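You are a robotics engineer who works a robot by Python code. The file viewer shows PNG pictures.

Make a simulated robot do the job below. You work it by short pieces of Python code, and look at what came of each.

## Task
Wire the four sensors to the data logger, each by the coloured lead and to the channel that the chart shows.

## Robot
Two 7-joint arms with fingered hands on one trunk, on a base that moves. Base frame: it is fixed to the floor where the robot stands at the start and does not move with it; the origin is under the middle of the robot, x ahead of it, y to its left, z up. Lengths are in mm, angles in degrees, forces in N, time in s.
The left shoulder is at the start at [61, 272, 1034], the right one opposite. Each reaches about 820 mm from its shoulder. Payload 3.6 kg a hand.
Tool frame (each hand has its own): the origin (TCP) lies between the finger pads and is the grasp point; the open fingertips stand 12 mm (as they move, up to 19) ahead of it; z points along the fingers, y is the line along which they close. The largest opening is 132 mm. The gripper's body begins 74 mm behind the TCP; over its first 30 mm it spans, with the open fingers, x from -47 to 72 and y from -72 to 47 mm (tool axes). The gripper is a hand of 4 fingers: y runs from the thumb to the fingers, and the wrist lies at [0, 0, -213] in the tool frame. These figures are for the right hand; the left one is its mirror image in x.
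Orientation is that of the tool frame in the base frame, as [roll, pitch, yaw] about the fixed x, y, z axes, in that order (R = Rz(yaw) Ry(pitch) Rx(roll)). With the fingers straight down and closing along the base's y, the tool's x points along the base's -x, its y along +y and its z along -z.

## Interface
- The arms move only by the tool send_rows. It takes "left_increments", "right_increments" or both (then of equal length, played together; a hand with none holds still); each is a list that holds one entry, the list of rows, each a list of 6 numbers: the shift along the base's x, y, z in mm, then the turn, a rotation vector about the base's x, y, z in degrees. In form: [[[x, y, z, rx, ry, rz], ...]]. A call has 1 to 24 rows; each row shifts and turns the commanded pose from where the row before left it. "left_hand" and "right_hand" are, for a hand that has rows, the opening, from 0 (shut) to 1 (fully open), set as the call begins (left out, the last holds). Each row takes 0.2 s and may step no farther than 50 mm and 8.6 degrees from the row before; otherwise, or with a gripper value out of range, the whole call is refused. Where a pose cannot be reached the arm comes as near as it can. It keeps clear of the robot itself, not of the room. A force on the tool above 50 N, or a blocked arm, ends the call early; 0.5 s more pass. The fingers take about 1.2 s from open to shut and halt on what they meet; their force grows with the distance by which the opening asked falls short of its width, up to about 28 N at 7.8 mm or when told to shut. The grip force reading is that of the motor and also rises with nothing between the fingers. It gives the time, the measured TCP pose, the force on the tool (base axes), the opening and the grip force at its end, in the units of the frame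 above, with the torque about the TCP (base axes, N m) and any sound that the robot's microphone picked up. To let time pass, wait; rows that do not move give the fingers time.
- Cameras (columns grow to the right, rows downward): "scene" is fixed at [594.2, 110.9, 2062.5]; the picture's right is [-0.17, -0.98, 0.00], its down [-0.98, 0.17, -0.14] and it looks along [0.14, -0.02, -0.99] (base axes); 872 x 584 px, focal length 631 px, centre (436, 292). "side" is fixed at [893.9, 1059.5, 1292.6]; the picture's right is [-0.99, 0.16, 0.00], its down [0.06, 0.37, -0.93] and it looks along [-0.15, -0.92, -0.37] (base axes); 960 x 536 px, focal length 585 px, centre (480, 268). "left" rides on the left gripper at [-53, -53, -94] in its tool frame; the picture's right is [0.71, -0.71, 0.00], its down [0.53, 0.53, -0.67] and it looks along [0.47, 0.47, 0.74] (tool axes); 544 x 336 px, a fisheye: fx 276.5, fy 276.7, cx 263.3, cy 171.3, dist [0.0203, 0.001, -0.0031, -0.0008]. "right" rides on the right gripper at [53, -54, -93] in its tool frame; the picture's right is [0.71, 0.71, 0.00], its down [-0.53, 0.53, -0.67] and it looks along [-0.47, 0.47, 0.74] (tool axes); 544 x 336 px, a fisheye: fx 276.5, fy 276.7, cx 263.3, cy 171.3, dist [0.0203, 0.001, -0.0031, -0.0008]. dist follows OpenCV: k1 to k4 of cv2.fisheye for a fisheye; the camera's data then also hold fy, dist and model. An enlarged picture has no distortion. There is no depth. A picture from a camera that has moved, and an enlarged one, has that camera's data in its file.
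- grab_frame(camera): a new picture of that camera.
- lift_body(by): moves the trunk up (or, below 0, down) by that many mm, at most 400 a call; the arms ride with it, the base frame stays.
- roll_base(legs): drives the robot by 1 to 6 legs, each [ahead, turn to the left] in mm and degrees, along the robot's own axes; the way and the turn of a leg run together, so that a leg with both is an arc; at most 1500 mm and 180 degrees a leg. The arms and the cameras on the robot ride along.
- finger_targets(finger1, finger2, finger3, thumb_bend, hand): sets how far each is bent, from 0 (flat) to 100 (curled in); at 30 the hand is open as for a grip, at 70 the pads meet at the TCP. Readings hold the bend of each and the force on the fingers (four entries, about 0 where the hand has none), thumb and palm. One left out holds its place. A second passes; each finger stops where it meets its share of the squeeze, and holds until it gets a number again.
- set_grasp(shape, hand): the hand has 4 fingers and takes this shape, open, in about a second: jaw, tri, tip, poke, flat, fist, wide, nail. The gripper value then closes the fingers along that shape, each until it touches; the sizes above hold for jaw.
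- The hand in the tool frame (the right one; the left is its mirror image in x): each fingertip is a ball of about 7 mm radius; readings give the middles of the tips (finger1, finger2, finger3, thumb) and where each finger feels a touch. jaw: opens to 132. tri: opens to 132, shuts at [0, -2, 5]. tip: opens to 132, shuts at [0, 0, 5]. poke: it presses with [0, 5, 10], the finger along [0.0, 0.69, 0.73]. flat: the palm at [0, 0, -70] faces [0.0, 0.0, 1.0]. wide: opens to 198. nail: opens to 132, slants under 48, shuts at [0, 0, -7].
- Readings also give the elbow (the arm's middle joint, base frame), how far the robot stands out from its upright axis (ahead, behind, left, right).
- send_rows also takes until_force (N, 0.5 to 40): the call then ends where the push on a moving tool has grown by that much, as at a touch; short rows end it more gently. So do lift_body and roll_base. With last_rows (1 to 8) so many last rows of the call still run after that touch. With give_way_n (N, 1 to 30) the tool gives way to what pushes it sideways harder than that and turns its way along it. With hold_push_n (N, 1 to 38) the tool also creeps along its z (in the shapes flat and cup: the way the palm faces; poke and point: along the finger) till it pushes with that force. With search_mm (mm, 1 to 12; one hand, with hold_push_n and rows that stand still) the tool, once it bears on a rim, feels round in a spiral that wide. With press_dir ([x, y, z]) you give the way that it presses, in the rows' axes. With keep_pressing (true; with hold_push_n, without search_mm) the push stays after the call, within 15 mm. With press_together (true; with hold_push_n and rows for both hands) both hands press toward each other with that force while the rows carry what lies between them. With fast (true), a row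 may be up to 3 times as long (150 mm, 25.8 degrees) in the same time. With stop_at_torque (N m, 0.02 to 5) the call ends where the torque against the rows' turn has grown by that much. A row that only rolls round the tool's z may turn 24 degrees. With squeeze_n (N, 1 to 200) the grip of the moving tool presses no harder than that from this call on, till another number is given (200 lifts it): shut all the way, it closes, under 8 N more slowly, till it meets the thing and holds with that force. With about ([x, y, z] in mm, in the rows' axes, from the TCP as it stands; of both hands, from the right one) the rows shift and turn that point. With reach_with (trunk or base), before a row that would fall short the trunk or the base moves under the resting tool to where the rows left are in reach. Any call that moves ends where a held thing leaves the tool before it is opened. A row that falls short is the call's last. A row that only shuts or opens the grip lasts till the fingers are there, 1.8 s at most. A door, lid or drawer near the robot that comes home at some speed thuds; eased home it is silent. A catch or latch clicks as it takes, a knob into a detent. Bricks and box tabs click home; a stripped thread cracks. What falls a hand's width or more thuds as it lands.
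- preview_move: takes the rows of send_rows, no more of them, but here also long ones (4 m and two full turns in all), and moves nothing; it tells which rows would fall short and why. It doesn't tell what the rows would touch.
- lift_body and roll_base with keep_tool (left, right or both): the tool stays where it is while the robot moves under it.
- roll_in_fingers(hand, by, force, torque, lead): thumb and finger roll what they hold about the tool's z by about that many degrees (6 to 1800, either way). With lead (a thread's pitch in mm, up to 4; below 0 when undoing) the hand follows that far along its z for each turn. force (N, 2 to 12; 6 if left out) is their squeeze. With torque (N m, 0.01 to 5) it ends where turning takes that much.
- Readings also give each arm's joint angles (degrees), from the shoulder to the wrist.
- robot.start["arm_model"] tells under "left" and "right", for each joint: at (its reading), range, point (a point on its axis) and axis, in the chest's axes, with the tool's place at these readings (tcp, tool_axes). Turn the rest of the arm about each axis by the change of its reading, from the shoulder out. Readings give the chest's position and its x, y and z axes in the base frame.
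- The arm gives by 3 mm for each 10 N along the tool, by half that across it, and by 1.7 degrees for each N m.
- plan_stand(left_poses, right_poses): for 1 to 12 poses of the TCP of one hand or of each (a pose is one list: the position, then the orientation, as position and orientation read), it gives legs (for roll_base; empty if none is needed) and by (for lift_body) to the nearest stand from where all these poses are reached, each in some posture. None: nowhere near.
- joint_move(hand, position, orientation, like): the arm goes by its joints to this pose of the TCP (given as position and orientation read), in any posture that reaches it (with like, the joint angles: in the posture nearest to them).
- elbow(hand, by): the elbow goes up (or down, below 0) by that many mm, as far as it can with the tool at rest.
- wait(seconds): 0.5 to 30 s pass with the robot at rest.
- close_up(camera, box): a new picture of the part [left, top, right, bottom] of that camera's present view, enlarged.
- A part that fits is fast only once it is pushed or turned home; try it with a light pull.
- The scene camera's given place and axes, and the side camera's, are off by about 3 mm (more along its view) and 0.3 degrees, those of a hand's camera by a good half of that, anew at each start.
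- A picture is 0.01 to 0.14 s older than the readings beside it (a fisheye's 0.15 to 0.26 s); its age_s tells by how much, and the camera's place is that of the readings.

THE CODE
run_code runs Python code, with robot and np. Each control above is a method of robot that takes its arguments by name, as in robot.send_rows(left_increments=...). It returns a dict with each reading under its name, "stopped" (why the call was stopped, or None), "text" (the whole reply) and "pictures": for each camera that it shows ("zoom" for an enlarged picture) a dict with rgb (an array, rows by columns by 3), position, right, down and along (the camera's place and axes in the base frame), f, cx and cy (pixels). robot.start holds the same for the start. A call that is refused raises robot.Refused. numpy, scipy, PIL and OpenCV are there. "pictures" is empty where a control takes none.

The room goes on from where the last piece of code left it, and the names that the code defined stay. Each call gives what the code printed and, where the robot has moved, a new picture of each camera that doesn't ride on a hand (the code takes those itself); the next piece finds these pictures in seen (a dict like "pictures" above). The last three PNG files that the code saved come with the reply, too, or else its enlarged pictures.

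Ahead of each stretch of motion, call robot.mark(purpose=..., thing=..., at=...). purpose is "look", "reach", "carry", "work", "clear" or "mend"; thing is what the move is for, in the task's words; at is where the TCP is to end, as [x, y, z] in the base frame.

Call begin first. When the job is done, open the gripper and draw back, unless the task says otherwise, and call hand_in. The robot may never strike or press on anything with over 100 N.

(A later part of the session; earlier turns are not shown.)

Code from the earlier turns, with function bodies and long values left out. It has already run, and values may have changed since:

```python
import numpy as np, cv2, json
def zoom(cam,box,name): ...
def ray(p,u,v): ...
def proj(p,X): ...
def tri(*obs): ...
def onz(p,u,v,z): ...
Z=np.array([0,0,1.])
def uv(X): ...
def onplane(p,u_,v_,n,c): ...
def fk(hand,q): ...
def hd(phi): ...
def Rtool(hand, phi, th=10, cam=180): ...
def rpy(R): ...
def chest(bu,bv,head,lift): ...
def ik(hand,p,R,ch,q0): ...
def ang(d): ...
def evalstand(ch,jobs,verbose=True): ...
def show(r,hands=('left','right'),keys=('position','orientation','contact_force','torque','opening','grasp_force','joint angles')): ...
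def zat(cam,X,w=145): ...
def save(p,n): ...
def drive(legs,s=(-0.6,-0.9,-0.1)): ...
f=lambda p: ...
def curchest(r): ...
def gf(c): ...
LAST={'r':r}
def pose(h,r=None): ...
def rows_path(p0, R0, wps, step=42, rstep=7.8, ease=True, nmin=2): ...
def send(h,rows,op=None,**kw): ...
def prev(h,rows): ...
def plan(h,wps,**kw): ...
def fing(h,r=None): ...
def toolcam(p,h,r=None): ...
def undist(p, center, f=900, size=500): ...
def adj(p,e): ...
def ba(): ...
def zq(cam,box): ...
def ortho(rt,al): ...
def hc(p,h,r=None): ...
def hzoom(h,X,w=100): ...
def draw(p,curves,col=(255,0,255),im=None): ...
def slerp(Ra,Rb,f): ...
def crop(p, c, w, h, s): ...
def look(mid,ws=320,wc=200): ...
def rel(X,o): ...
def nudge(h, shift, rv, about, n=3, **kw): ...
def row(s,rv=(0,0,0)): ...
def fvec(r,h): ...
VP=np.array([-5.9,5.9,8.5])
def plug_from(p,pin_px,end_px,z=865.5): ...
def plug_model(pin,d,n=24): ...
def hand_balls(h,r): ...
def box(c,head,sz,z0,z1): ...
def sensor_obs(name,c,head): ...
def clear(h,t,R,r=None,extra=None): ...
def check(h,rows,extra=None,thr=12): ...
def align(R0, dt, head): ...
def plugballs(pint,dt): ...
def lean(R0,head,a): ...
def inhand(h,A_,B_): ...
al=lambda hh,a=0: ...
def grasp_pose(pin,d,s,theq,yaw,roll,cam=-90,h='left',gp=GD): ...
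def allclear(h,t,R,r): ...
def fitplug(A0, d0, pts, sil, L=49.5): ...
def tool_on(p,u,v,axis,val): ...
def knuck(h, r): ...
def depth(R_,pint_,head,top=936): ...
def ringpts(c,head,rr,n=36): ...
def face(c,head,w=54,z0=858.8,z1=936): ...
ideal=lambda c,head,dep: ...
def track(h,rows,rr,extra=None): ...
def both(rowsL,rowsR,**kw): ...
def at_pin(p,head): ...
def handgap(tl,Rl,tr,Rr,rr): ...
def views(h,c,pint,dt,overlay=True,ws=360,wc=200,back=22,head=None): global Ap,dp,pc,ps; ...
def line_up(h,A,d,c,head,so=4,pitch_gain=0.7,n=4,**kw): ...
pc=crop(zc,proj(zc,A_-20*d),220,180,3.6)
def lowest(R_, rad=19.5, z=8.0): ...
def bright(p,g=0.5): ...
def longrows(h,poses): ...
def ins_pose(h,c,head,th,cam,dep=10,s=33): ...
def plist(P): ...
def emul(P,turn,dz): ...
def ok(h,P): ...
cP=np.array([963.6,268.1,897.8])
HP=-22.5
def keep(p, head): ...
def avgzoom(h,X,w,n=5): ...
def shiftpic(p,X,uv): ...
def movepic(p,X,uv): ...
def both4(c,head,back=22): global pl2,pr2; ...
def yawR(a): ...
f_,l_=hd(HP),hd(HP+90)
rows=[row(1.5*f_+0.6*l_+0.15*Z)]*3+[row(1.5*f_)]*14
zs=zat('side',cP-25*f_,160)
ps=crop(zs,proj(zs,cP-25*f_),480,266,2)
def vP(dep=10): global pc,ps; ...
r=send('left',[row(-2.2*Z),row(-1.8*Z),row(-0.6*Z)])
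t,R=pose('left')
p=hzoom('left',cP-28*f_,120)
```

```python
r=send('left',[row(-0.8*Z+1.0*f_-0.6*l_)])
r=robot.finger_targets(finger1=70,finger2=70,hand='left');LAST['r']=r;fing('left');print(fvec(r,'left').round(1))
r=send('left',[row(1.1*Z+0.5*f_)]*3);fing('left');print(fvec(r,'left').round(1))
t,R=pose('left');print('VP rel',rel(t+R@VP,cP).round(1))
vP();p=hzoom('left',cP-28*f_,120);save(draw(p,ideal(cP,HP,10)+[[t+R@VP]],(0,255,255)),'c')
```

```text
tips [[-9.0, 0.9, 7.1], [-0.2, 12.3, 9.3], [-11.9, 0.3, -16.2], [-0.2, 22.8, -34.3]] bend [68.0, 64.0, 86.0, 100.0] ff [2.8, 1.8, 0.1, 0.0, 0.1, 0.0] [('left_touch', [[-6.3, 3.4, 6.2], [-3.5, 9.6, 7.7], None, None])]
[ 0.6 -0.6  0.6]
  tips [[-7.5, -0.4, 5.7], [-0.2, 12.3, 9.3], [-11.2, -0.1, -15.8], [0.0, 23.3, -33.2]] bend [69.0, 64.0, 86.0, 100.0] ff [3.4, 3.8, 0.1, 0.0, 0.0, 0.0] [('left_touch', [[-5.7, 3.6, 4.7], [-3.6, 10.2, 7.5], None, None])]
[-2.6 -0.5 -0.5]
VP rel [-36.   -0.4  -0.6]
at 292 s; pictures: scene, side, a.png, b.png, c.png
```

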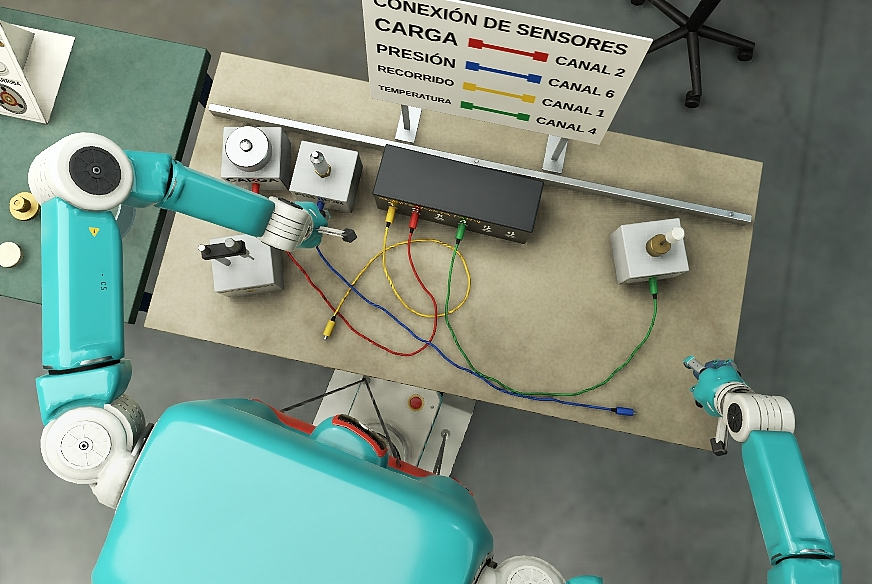

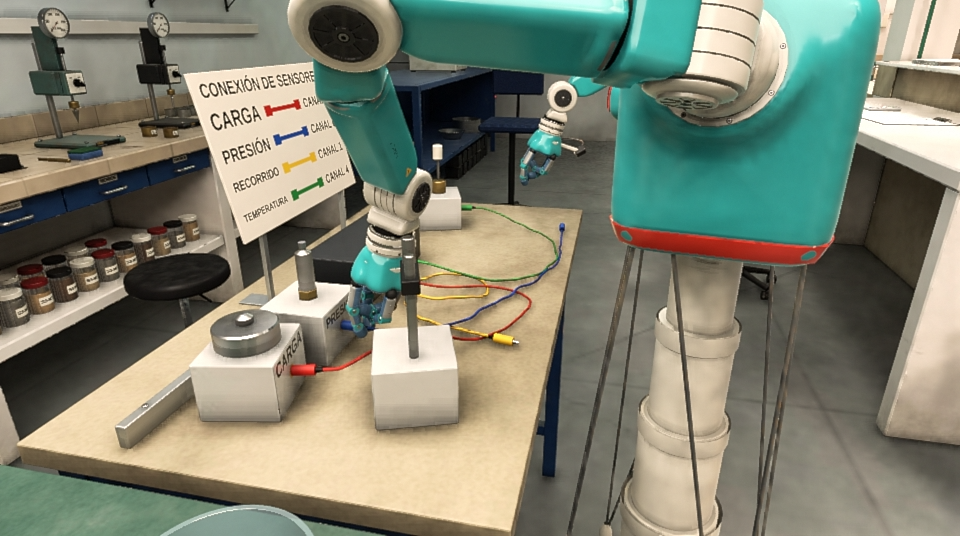

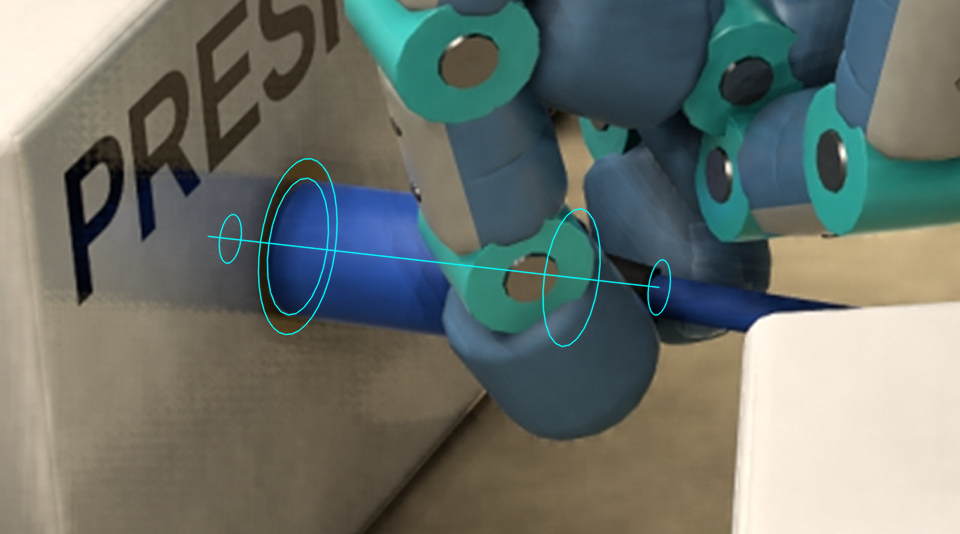

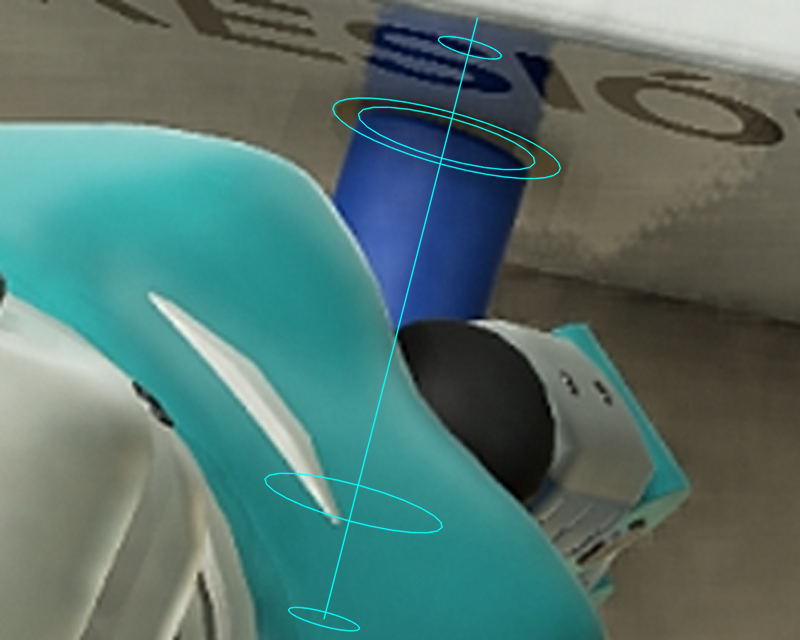

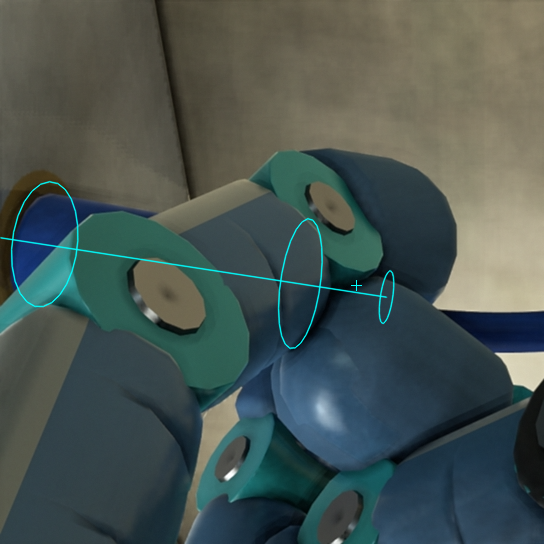

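```python
rows=[row(1.0*f_-0.7*l_)]*2+[row(1.4*f_)]*9
r=send('left',rows,until_force=10.5)
show(r,('left',));fing('left');print(fvec(r,'left').round(1),r.get('sound'))
t,R=pose('left');print('VP rel',rel(t+R@VP,cP).round(1))
vP()
```

```text
t 294.7 stopped stopped in row 11 (left hand): the force on the tool changed by as much as was asked; the commanded pose now lies on the row's line, as far along as the tool got
  left position [924.9, 282.0, 902.2]; orientation [170.2, 9.4, 111.9]; contact_force [-4.2, 1.3, -2.1]; torque [0.03, 0.01, 0.0]; opening 31.7; grasp_force 3.4; joint angles [93.0, 47.3, -123.6, 108.1, -114.1, 42.7, -34.6]
  tips [[-9.1, 0.3, 6.6], [-0.1, 11.6, 8.1], [-11.2, -0.1, -15.8], [-0.5, 22.0, -33.7]] bend [68.0, 66.0, 86.0, 100.0] ff [3.8, 2.9, 0.0, 0.1, 0.0, 0.0] [('left_touch', [[-10.1, 4.2, 5.7], [-3.5, 14.2, 4.8], None, None])]
[-4.4 -0.4 -2.1] None
VP rel [-31.   -1.9  -1.9]
at 295 s; pictures: scene, side, a.png, b.png
```

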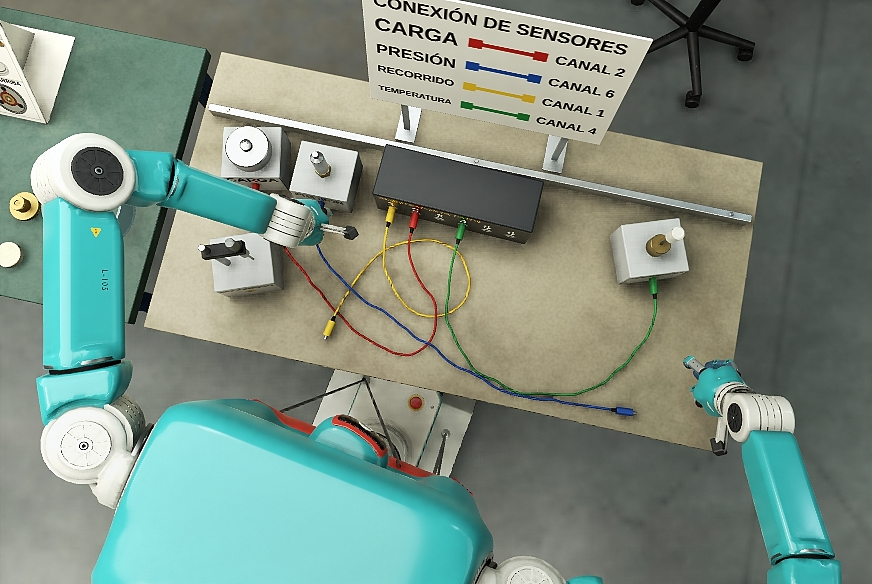

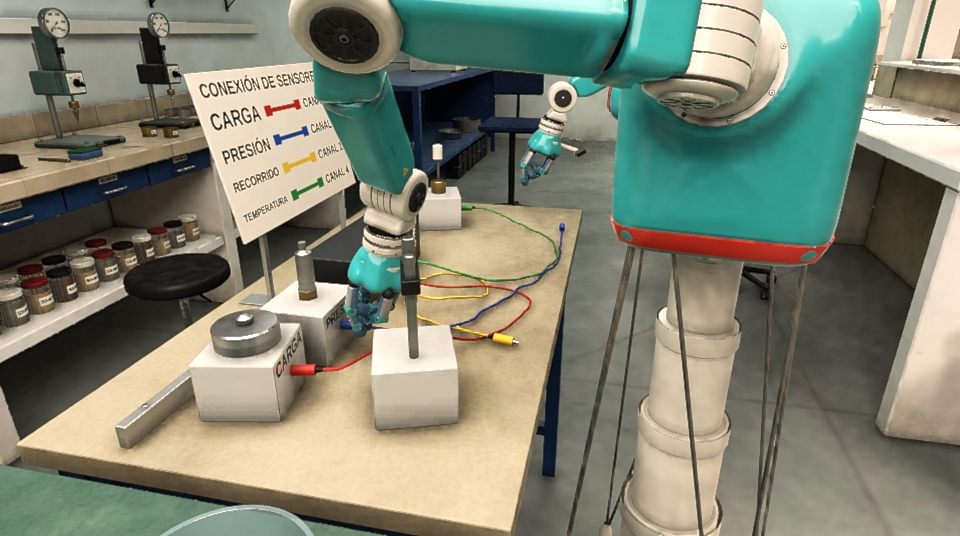

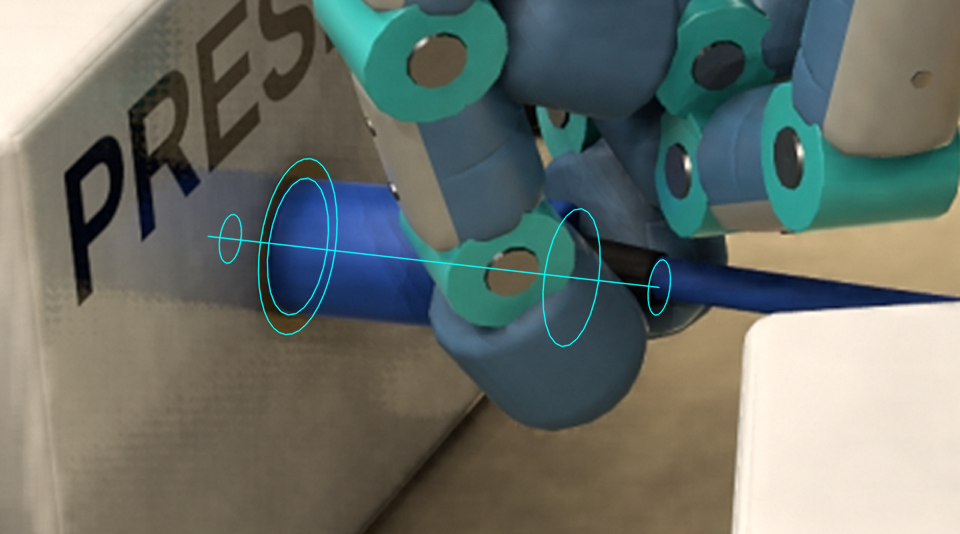

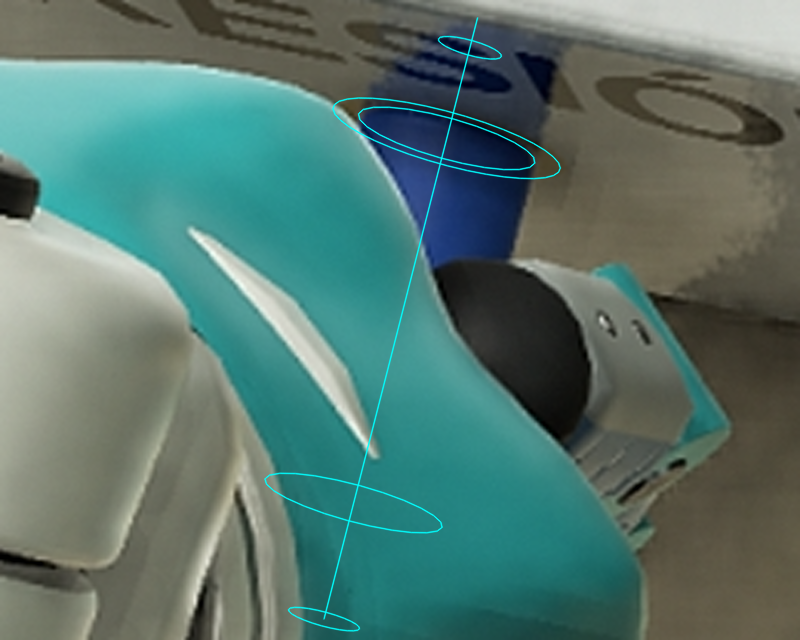

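```python
robot.mark(purpose='work',thing='light pull on blue plug in PRESIÓN',at=(pose('left')[0]-7*f_).round(0).tolist())
r=send('left',[row(-1.6*f_-0.25*Z+0.1*l_)]*2+[row(-1.6*f_)]*4+[row([0,0,0])]*2)
show(r,('left',));fing('left');print(fvec(r,'left').round(1),r.get('sound'))
t,R=pose('left');print('VP rel',rel(t+R@VP,cP).round(1))
vP()
X=np.array([725,292,865.5]);zy=zat('scene',X,110);save(zy,'c')
```

```text
t 296.3 stopped stopped in row 6 (left hand): the held thing left the tool; the commanded pose is now the measured one
  left position [920.6, 284.7, 903.0]; orientation [170.1, 9.5, 111.8]; contact_force [0.8, -0.7, -0.8]; torque [0.0, 0.03, 0.01]; opening 30.7; grasp_force 0.4; joint angles [92.8, 47.6, -123.4, 109.3, -115.5, 43.4, -33.1]
  tips [[-7.9, 0.4, 4.1], [-0.2, 11.9, 7.9], [-11.2, -0.1, -15.8], [-0.5, 22.0, -33.7]] bend [69.0, 65.0, 85.0, 99.0] ff [0.8, 0.2, 0.1, 0.0, 0.0, 0.0] [('left_touch', [[-6.3, 3.9, 4.1], None, None, None])]
[ 1.  -0.3 -0.8] None
VP rel [-36.   -1.1  -1.1]
at 296 s; pictures: scene, side, a.png, b.png, c.png
```

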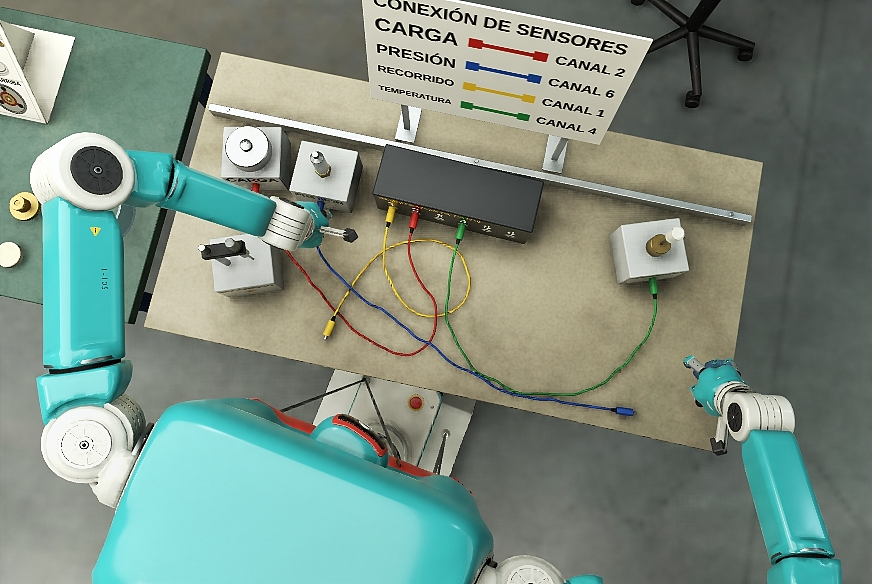

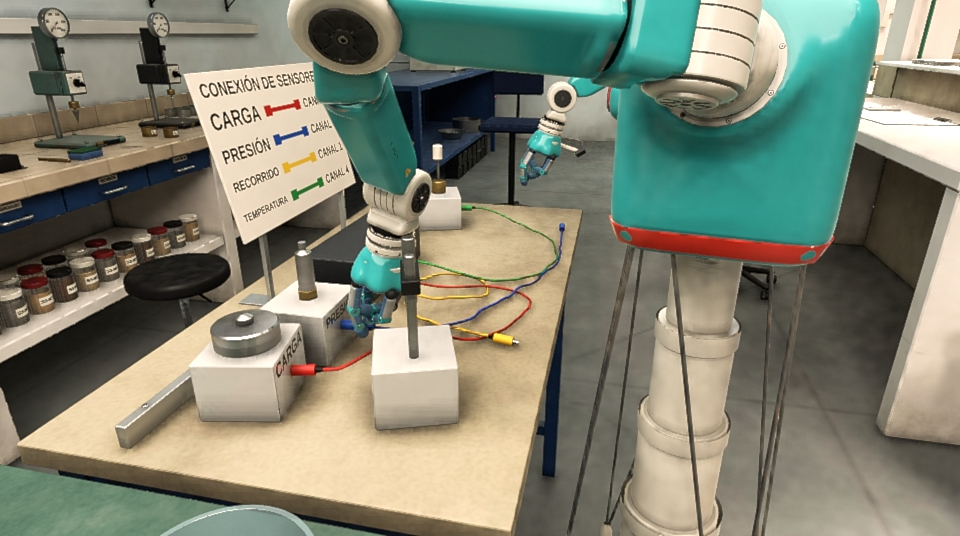

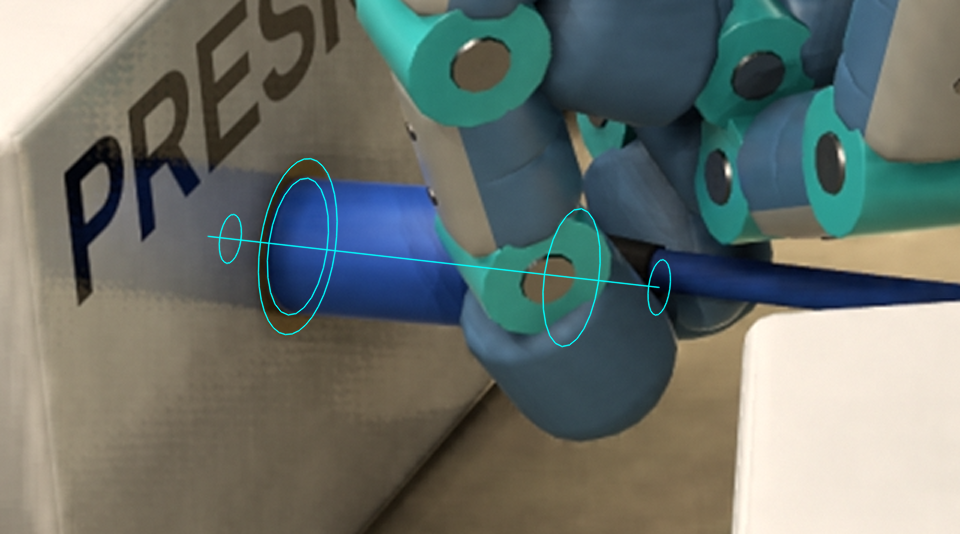

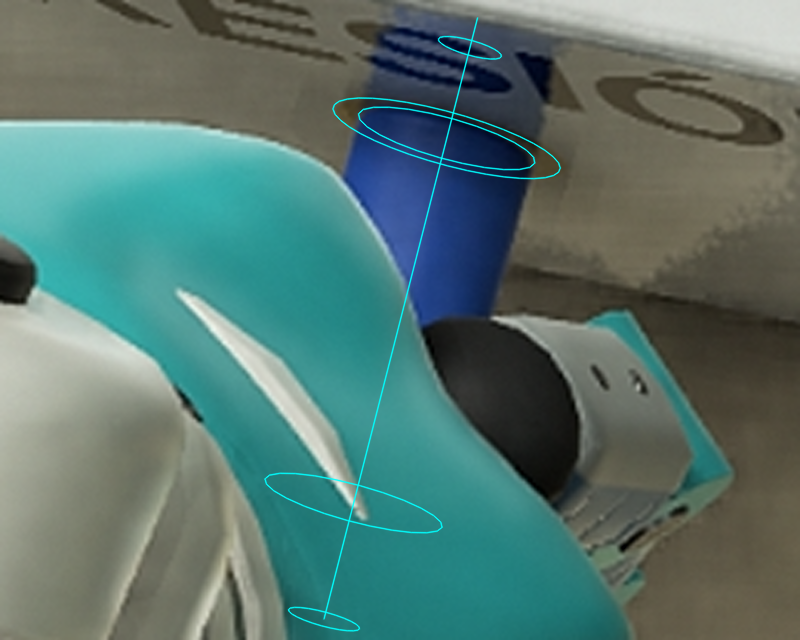

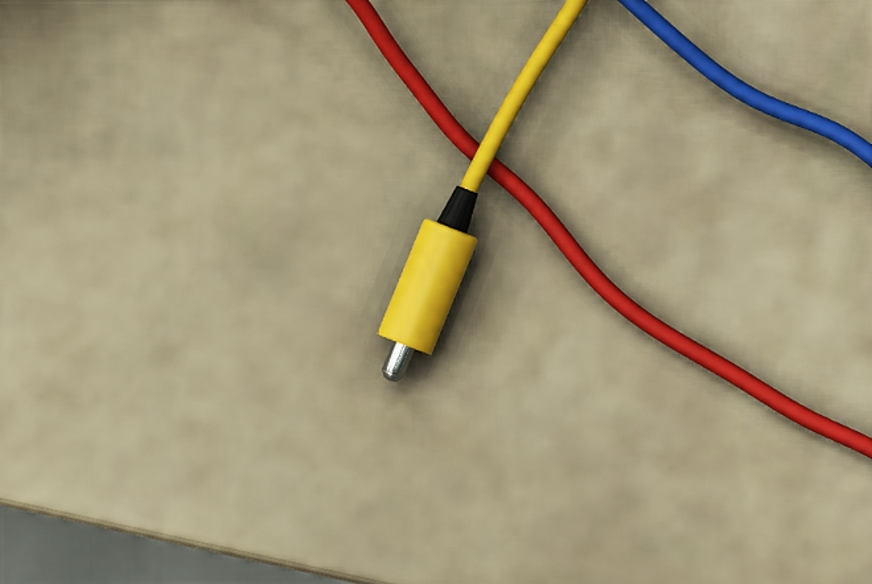

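```python
r=robot.finger_targets(finger1=72,finger2=72,hand='left');LAST['r']=r;fing('left');print(fvec(r,'left').round(1))
r=send('left',[row(-1.3*f_)]*3+[row([0,0,0])]*2)
show(r,('left',));fing('left');print(fvec(r,'left').round(1),r.get('sound'))
vP()
```

```text
tips [[-5.3, -0.7, 3.0], [0.0, 8.0, 6.2], [-11.2, -0.1, -15.8], [0.4, 23.1, -34.1]] bend [71.0, 68.0, 86.0, 100.0] ff [3.3, 2.7, 0.0, 0.0, 0.1, 0.0] [('left_touch', [[-5.2, 3.7, 0.7], [-3.7, 9.9, 3.1], None, None])]
[ 1.4 -0.9 -0.1]
t 299.1 stopped None
  left position [918.2, 286.1, 900.3]; orientation [170.1, 9.5, 111.9]; contact_force [1.5, -0.6, 0.0]; torque [0.02, 0.0, -0.04]; opening 30.1; grasp_force 0.9; joint angles [92.7, 47.8, -123.4, 110.0, -116.3, 43.7, -32.3]
  tips [[-7.3, -0.1, 5.1], [0.9, 6.6, 4.2], [-11.2, -0.1, -15.8], [0.4, 23.1, -34.1]] bend [70.0, 71.0, 85.0, 100.0] ff [1.3, 1.3, 0.1, 0.0, 0.0, 0.0] [('left_touch', [[-8.1, 5.0, 0.7], [-4.4, 7.4, 0.1], None, None])]
[ 3.   0.5 -0.2] None
at 299 s; pictures: scene, side, a.png, b.png
```

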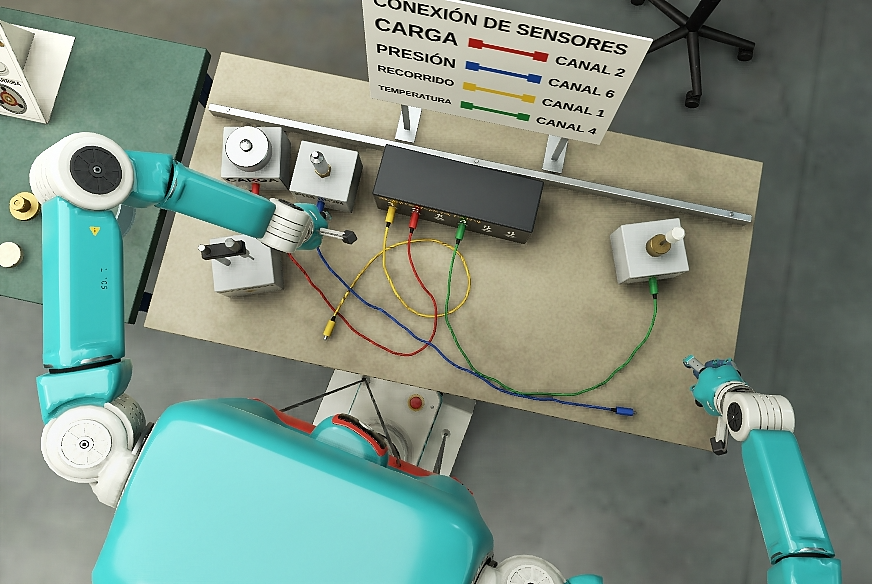

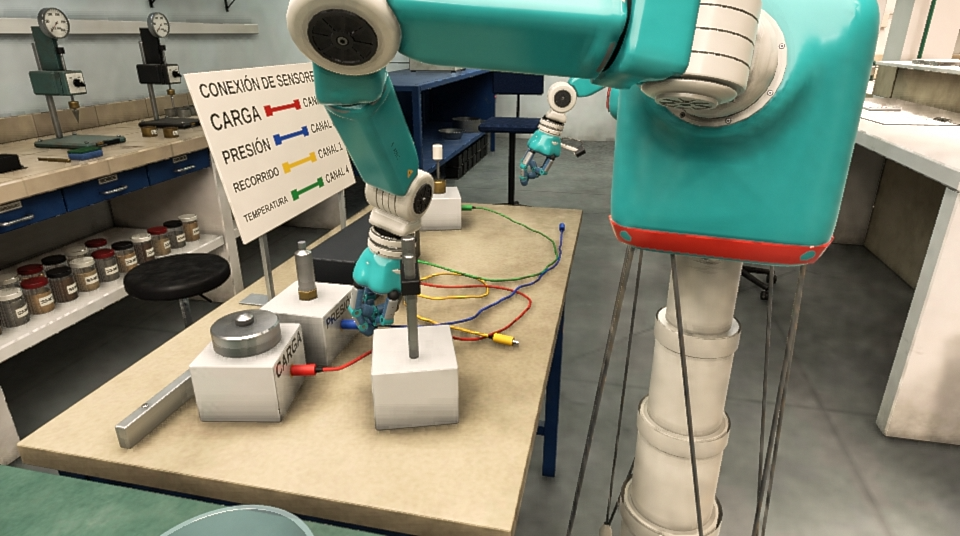

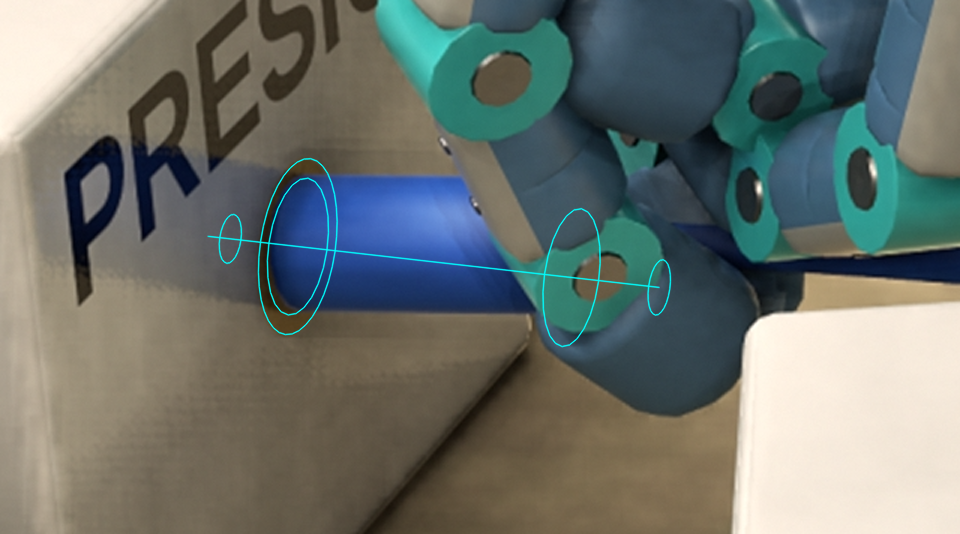

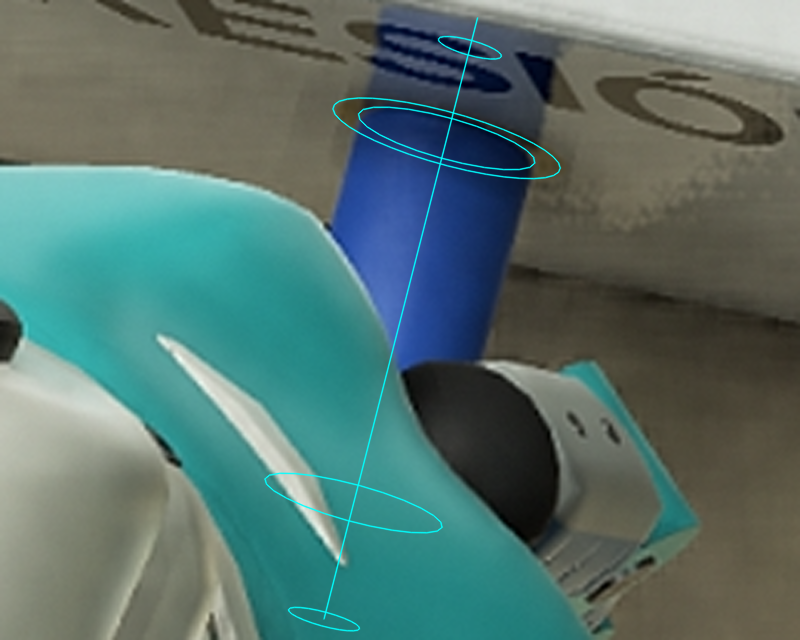

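```python
robot.mark(purpose='clear',thing='blue plug in PRESIÓN',at=(pose('left')[0]-10*f_+30*Z).round(0).tolist())
r=robot.finger_targets(finger1=62,finger2=62,hand='left');LAST['r']=r;fing('left');print(fvec(r,'left').round(1))
t,R=pose('left');print('VP rel',rel(t+R@VP,cP).round(1))
vP();p=hzoom('left',cP-28*f_,120);save(draw(p,ideal(cP,HP,10)+[[t+R@VP]],(0,255,255)),'c')
```

```text
tips [[-19.7, -0.5, 4.8], [0.1, 19.6, 4.9], [-11.7, -0.3, -17.1], [-1.0, 23.8, -34.1]] bend [62.0, 62.0, 86.0, 100.0] ff [0.0, 0.0, 0.1, 0.0, 0.1, 0.0] []
[ 0.7 -0.1 -0.2]
VP rel [-40.   -0.2  -1.2]
at 300 s; pictures: scene, side, a.png, b.png, c.png
```

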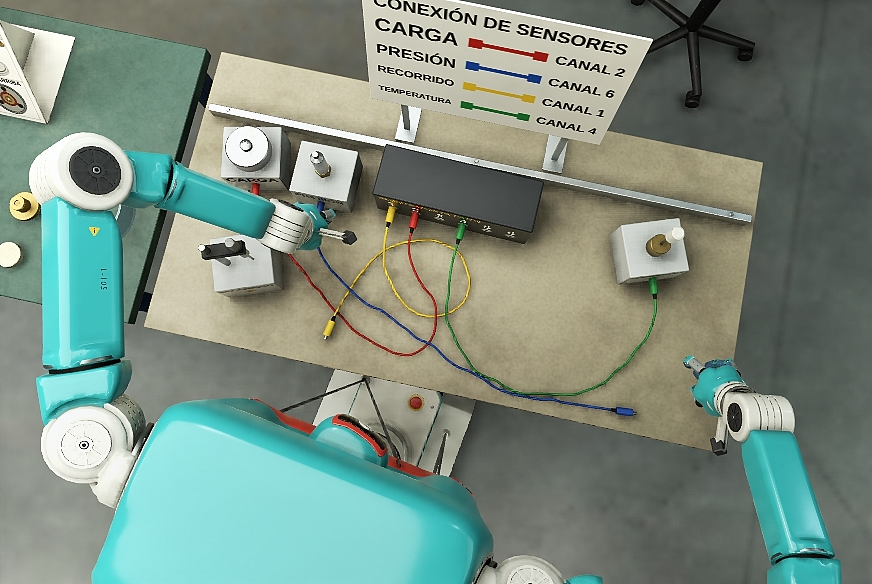

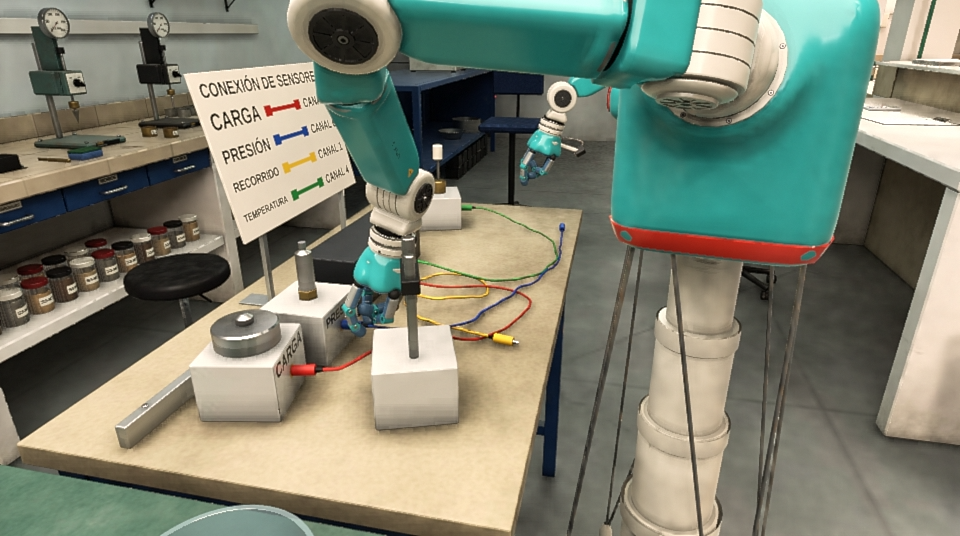

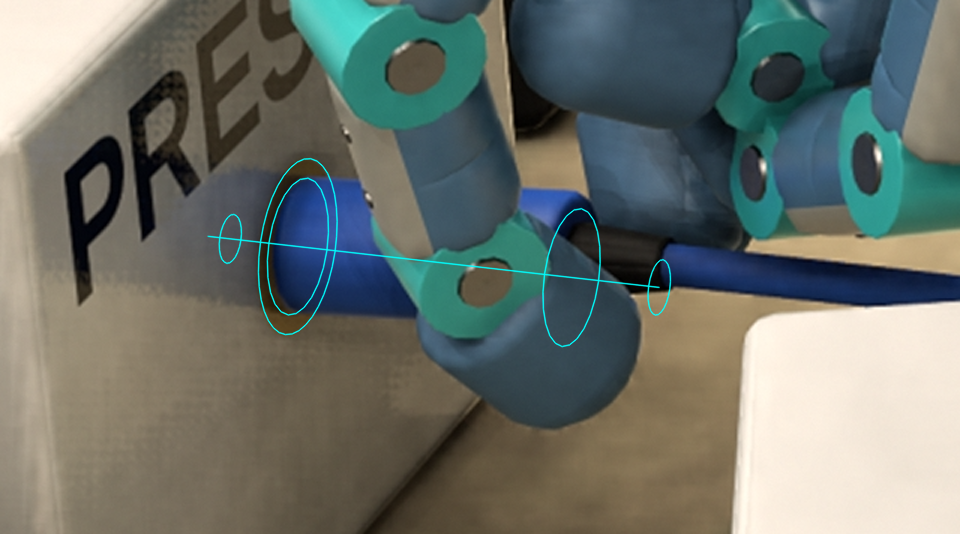

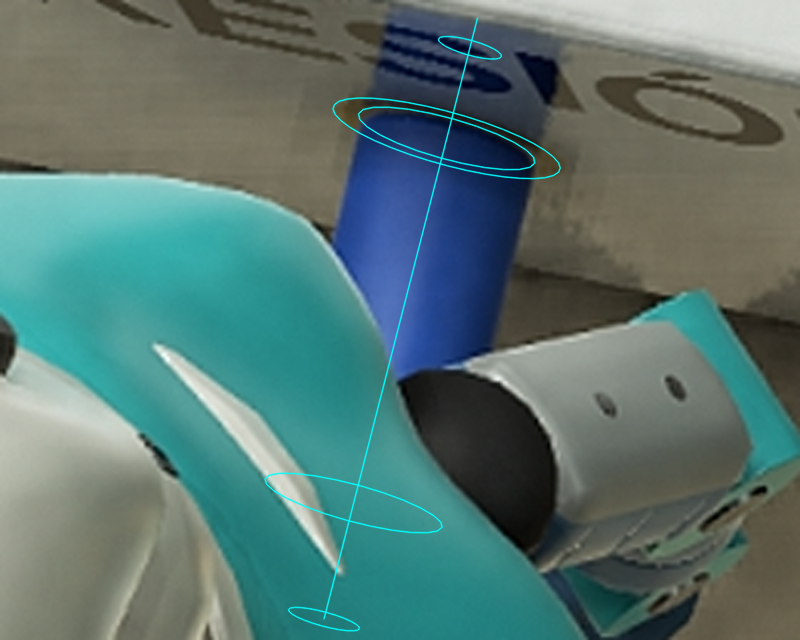

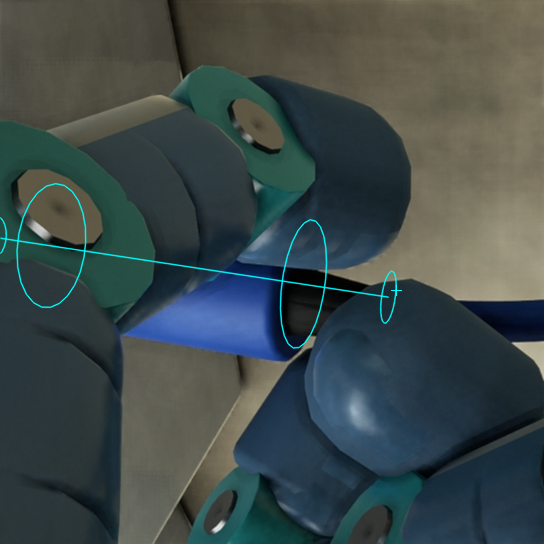

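```python
robot.mark(purpose='work',thing='press blue plug home in PRESIÓN',at=(pose('left')[0]+8*f_).round(0).tolist())
r=send('left',[row(1.6*Z+0.5*f_)])
r=robot.finger_targets(finger1=67.5,finger2=67.5,hand='left');LAST['r']=r;fing('left');print(fvec(r,'left').round(1))
r=send('left',[row(1.2*f_-0.55*Z)]*3+[row(1.4*f_)]*9,until_force=8)
show(r,('left',));fing('left');print(fvec(r,'left').round(1))
t,R=pose('left');print('VP rel',rel(t+R@VP,cP).round(1))
vP()
```

```text
tips [[-11.5, -0.9, 3.6], [-0.1, 11.9, 5.1], [-11.7, -0.3, -17.1], [-1.0, 23.8, -34.1]] bend [67.0, 67.0, 86.0, 100.0] ff [0.8, 1.0, 0.0, 0.1, 0.0, 0.1] [('left_touch', [[-9.3, 4.7, 5.1], [-4.8, 9.5, 5.2], None, None])]
[ 0.4 -0.1  0.2]
t 305.8 stopped stopped in row 11 (left hand): the force on the tool changed by as much as was asked; the commanded pose now lies on the row's line, as far along as the tool got
  left position [923.4, 282.6, 901.7]; orientation [170.4, 9.2, 111.9]; contact_force [-2.4, 1.1, -0.5]; torque [-0.01, 0.02, 0.02]; opening 32.8; grasp_force 1.0; joint angles [92.6, 47.5, -123.2, 108.1, -113.9, 43.0, -34.9]
  tips [[-12.7, -0.1, 4.4], [0.0, 11.1, 3.4], [-11.7, -0.3, -17.1], [-1.0, 23.8, -34.1]] bend [67.0, 68.0, 87.0, 100.0] ff [1.2, 1.0, 0.0, 0.0, 0.1, 0.1] [('left_touch', [[-13.4, 4.3, 5.3], [-4.9, 12.3, 4.9], None, None])]
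[-2.6  0.1 -0.5]
VP rel [-32.6  -1.9  -2.5]
at 306 s; pictures: scene, side, a.png, b.png
```

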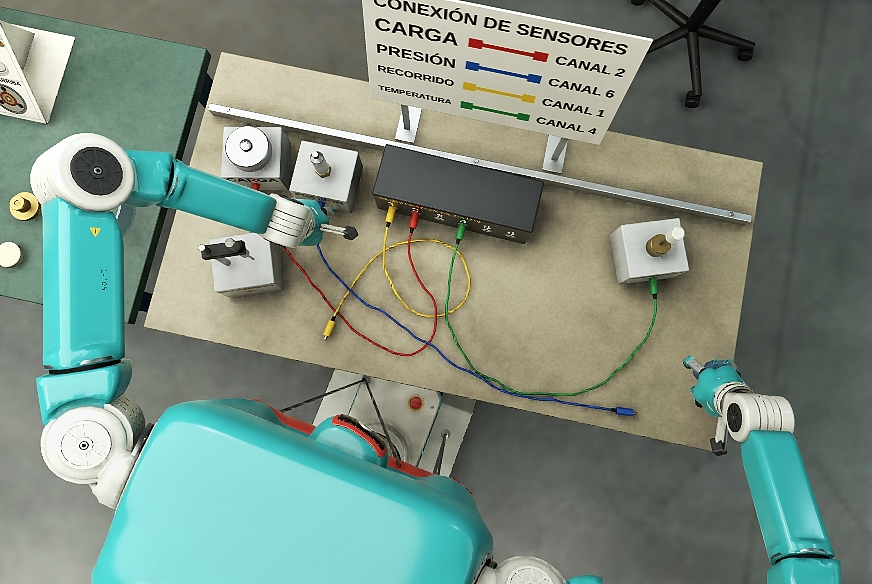

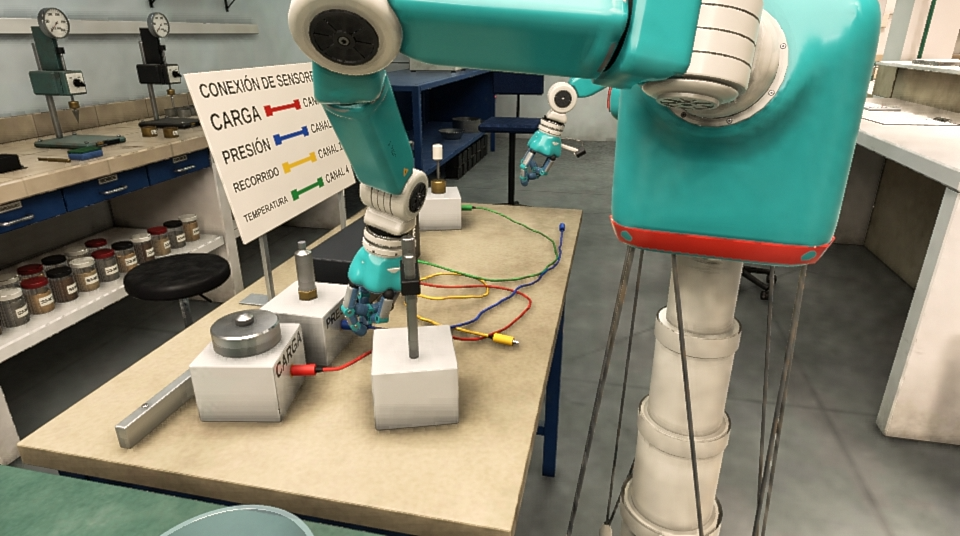

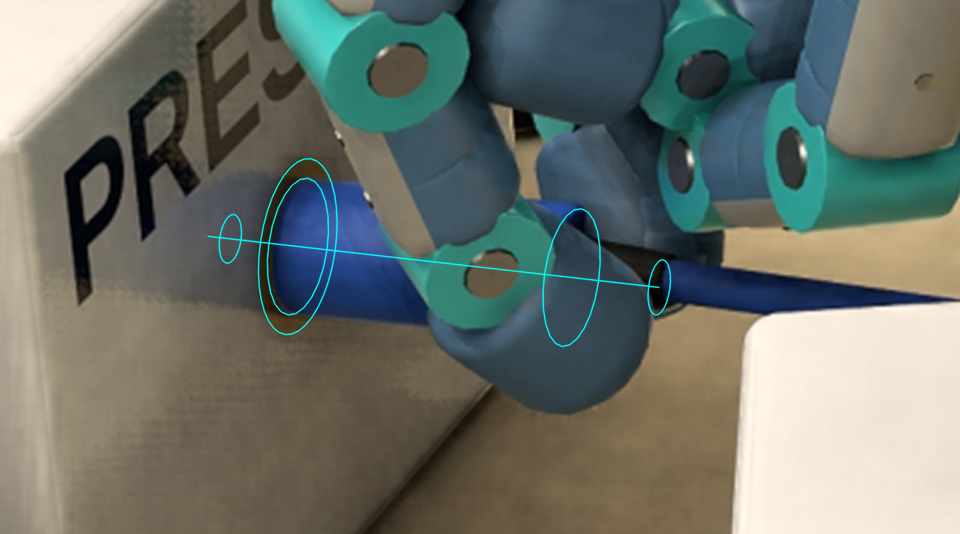

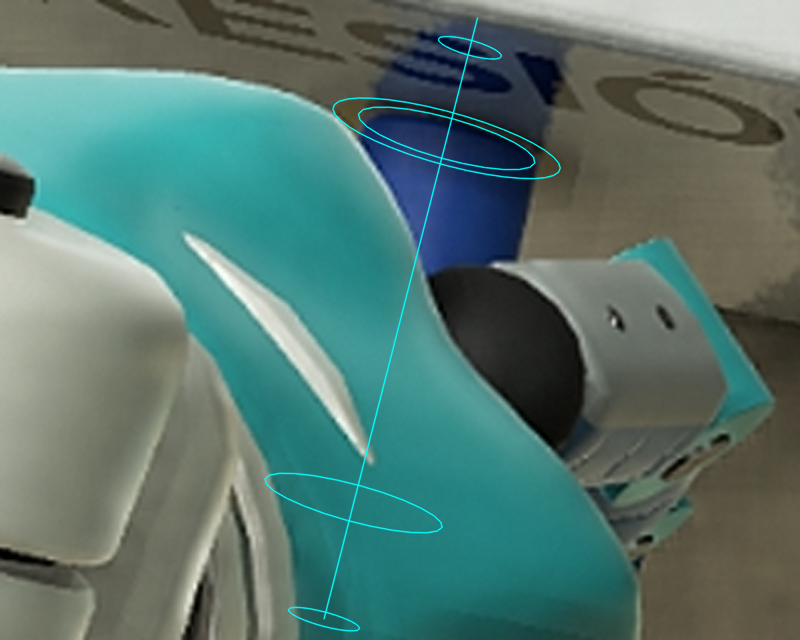

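```python
r=send('left',[row(1.0*f_+1.0*l_)]*2+[row(1.2*f_+0.4*l_)]*3+[row([0,0,0])]*2)
show(r,('left',));fing('left');print(fvec(r,'left').round(1))
t,R=pose('left');print('VP rel',rel(t+R@VP,cP).round(1))
vP()
```

```text
t 307.6 stopped None
  left position [926.4, 285.2, 902.7]; orientation [170.3, 9.3, 111.6]; contact_force [-9.9, 1.4, 0.3]; torque [0.0, 0.04, -0.02]; opening 31.4; grasp_force 5.7; joint angles [92.6, 47.8, -123.3, 107.8, -113.8, 42.7, -35.7]
  tips [[-11.9, 0.1, 3.6], [-0.3, 11.0, 4.6], [-13.5, -1.3, -18.2], [-1.0, 23.8, -34.1]] bend [68.0, 67.0, 87.0, 100.0] ff [8.1, 2.6, 0.0, 0.0, 0.1, 0.0] [('left_touch', [[-13.9, 3.6, 4.2], [-4.7, 11.9, 4.6], None, None])]
[-9.6 -2.3  0. ]
VP rel [-30.8   1.6  -1.4]
at 308 s; pictures: scene, side, a.png, b.png
```

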